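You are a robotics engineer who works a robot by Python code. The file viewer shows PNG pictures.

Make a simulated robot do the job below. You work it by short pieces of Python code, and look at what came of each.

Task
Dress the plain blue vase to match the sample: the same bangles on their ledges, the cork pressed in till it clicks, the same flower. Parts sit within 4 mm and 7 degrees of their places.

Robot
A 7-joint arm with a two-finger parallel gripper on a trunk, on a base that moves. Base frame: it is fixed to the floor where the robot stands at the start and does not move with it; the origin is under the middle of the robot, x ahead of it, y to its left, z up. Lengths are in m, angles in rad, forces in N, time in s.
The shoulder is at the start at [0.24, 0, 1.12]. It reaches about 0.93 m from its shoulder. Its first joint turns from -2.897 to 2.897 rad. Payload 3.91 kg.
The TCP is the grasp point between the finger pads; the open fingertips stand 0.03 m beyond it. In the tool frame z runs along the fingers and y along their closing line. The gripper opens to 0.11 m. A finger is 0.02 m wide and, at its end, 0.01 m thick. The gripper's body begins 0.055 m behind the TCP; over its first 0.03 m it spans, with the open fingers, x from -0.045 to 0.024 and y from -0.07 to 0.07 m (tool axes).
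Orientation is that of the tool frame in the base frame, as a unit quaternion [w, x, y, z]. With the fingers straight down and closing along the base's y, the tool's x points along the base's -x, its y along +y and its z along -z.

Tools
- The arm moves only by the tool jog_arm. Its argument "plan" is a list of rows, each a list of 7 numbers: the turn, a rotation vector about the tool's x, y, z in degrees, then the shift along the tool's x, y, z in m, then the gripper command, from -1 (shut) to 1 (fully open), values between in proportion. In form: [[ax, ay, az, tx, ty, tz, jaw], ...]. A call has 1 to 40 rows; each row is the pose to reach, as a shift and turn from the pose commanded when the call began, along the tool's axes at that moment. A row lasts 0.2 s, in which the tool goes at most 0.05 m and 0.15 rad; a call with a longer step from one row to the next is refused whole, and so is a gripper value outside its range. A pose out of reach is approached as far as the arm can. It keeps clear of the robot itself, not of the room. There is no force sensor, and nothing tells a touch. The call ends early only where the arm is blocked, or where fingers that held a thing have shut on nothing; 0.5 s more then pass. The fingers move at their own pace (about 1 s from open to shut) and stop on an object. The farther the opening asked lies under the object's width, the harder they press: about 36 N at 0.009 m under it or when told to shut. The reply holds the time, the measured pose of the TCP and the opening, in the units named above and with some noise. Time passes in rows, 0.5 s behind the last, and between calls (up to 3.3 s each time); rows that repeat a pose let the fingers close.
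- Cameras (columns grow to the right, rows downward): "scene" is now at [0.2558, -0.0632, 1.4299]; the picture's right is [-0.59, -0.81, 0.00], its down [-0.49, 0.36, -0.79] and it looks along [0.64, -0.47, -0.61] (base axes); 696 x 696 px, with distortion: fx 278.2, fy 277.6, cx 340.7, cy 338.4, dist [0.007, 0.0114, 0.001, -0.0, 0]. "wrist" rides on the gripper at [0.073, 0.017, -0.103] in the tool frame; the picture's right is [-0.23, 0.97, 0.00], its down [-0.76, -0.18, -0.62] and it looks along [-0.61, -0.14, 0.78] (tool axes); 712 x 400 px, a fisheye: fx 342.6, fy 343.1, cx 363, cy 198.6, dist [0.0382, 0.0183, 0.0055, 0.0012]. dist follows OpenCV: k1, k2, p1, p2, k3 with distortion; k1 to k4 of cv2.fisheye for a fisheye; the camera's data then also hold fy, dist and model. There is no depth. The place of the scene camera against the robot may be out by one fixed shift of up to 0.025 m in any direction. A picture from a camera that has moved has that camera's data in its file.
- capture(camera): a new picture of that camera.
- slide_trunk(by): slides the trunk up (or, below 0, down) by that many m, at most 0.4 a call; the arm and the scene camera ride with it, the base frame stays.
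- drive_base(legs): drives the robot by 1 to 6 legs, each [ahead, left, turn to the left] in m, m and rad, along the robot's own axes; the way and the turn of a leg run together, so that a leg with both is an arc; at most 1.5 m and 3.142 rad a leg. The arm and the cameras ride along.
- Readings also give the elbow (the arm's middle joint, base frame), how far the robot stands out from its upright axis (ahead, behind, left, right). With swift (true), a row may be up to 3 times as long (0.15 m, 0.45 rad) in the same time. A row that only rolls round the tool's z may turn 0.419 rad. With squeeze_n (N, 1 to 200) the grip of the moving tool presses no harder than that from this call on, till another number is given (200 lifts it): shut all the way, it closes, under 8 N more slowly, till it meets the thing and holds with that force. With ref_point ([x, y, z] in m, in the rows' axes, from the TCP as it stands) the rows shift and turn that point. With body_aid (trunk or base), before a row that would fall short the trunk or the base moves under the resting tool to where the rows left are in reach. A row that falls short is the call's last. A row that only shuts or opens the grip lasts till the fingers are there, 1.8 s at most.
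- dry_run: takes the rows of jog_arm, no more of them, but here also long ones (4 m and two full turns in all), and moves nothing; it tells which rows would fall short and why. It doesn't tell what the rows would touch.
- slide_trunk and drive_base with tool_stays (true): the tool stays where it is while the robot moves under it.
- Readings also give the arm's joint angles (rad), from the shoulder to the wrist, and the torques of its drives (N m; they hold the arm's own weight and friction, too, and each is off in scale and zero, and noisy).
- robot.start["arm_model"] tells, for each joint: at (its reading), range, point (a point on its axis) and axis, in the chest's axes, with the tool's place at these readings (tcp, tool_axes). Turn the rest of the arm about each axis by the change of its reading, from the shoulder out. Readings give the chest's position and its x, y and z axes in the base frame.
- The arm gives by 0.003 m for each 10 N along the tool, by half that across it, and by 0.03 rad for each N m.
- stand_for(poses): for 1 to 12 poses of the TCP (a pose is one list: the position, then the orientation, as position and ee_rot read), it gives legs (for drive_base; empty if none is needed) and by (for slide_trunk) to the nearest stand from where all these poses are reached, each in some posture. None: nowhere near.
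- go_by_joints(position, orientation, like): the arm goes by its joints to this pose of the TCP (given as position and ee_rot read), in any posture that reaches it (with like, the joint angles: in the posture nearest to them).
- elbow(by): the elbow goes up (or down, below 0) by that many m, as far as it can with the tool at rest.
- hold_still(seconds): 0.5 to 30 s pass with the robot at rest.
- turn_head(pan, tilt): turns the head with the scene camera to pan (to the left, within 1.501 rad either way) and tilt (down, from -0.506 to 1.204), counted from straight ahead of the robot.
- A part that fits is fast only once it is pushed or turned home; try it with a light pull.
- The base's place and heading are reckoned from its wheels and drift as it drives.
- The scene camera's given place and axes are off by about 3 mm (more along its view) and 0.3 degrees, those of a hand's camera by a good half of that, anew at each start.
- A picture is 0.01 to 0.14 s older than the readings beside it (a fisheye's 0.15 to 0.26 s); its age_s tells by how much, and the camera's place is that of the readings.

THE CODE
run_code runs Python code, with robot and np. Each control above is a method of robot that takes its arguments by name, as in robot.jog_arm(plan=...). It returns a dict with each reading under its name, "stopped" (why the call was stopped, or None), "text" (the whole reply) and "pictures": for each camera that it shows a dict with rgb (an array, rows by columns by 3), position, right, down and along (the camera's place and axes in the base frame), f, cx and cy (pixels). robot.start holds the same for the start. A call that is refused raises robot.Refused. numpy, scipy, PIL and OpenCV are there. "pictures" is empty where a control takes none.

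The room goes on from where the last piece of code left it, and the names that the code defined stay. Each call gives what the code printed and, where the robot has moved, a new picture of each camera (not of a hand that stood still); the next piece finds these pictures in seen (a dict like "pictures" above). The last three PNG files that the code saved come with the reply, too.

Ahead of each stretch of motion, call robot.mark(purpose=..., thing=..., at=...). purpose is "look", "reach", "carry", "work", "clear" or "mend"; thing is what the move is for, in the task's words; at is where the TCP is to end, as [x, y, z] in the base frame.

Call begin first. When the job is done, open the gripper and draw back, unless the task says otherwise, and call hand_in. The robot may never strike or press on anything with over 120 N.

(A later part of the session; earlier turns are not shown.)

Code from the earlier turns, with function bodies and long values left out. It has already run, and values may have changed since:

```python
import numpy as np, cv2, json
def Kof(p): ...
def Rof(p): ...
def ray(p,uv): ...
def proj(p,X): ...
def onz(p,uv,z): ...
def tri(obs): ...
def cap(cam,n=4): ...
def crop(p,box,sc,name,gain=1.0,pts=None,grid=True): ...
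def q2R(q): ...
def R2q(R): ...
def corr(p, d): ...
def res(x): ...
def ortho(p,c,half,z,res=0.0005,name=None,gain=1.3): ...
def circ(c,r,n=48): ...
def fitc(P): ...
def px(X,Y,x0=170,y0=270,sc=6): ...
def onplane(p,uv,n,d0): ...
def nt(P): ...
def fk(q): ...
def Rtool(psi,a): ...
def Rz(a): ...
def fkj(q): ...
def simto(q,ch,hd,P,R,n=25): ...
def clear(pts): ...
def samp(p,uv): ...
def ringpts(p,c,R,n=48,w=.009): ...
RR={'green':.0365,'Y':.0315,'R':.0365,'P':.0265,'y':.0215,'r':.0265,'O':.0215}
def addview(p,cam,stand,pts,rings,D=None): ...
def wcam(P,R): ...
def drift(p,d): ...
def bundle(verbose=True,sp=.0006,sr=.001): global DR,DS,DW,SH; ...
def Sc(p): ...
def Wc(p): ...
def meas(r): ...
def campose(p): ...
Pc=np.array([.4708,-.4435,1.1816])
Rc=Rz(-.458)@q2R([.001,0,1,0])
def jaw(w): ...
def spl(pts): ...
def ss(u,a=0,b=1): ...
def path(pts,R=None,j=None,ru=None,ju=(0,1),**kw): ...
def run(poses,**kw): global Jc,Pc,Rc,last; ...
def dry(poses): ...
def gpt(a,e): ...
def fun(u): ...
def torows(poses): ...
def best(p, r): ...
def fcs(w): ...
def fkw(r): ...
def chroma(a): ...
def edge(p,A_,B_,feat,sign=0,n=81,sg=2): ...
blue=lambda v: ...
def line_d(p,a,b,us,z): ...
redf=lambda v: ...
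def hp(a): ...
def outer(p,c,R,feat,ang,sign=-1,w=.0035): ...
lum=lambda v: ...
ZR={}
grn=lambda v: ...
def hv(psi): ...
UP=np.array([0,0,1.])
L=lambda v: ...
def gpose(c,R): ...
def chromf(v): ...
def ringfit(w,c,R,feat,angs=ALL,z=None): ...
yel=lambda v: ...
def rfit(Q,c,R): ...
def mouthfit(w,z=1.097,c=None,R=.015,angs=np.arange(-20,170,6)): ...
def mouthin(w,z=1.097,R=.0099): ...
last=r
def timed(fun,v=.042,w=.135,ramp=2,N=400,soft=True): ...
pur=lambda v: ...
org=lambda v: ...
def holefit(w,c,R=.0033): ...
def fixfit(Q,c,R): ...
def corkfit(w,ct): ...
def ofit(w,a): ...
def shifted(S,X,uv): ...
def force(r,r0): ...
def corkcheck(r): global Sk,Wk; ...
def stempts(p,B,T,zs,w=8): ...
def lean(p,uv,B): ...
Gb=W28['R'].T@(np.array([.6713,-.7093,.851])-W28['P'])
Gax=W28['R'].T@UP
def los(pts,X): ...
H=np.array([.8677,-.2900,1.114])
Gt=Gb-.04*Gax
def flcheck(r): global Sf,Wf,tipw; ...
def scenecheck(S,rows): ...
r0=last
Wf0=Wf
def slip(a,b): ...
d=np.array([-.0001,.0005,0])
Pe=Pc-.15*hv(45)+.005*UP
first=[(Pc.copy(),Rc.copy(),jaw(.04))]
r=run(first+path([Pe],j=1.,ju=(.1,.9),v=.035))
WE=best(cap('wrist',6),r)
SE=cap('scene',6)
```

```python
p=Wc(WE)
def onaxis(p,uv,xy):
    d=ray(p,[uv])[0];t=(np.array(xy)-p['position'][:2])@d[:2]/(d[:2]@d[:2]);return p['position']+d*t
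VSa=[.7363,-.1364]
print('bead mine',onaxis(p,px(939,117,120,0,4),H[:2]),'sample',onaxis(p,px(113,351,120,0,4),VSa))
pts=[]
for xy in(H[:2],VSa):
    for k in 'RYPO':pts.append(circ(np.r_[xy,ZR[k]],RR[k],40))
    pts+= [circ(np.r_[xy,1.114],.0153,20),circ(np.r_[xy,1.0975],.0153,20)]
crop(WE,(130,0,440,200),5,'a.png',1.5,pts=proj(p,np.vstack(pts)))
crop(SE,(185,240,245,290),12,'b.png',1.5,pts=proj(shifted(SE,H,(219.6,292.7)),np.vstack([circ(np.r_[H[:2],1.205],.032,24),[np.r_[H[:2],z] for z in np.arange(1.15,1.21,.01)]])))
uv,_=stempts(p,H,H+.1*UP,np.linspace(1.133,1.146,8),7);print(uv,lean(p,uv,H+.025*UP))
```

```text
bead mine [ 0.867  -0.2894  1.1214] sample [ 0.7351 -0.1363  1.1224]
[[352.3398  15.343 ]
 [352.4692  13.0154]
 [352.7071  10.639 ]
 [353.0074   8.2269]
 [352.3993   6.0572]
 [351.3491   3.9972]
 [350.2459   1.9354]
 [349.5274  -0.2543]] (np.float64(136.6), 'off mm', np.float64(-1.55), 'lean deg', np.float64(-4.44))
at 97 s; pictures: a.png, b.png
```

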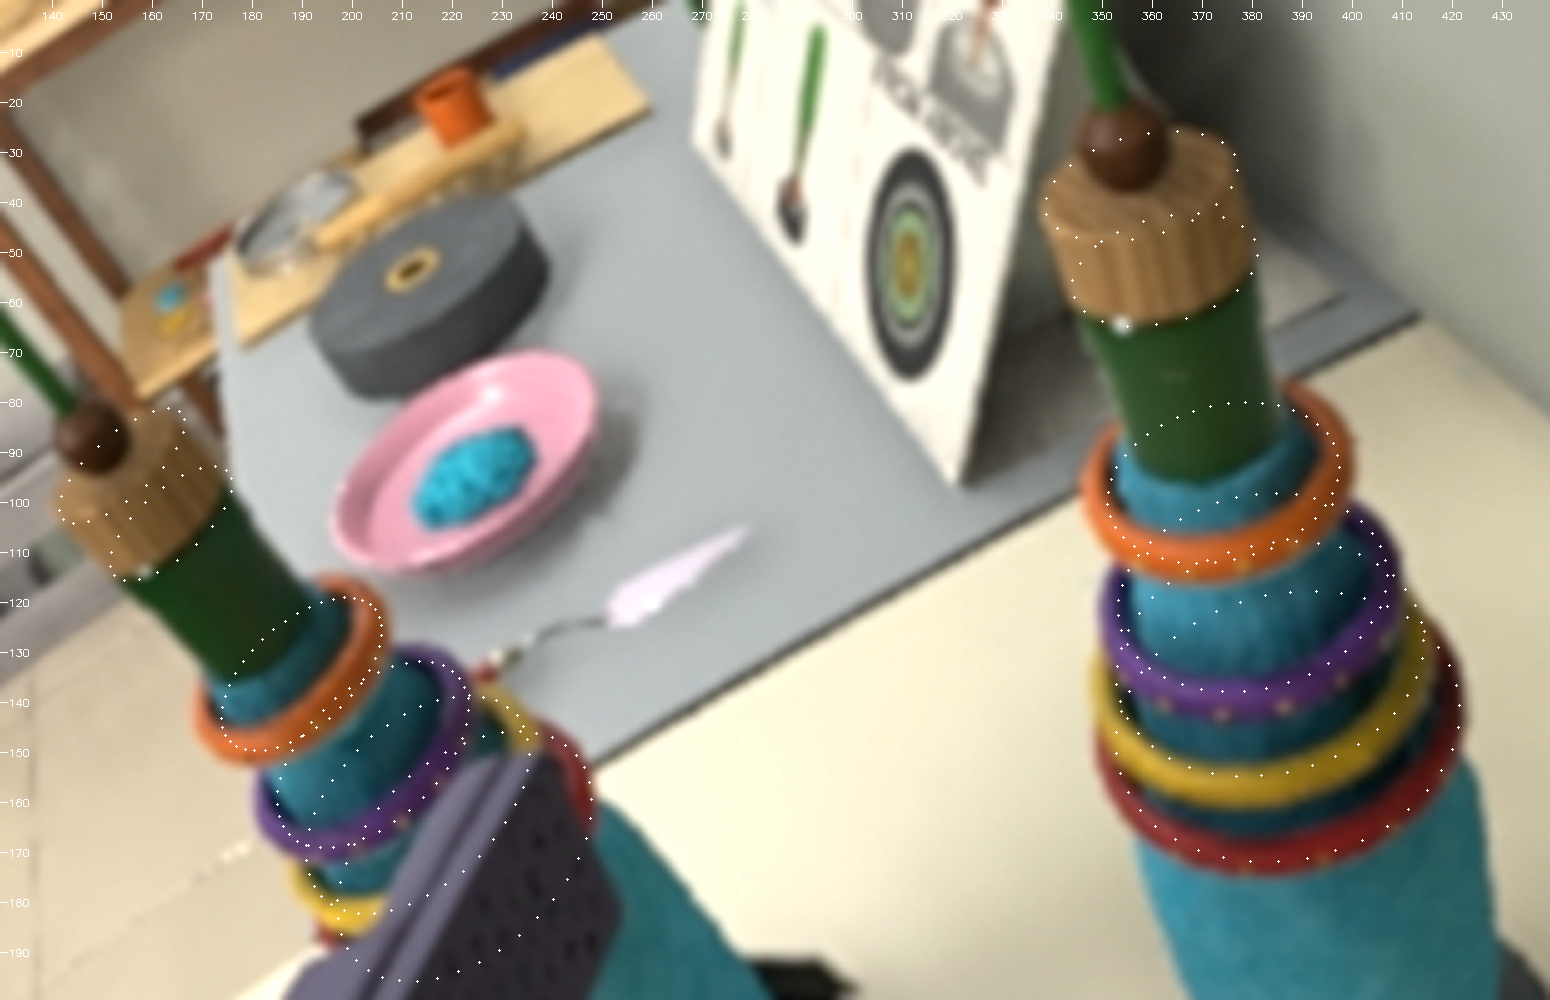

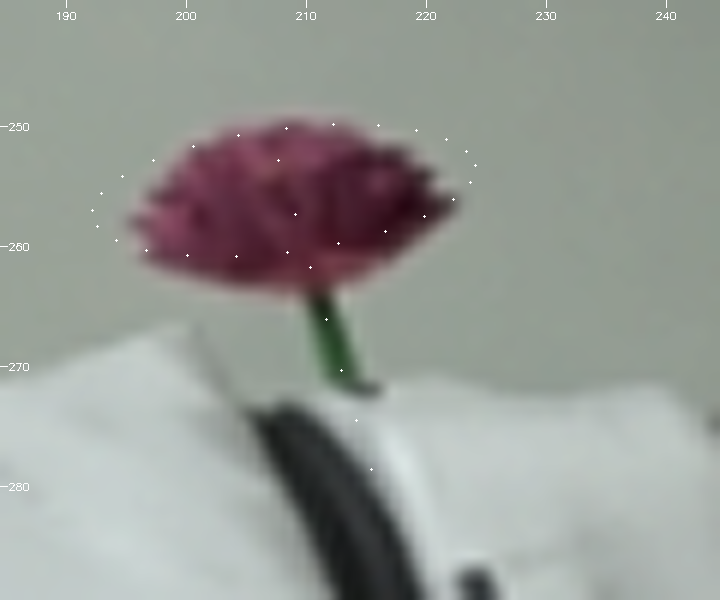

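Request:
hand_in()

```text
Handed in.
```

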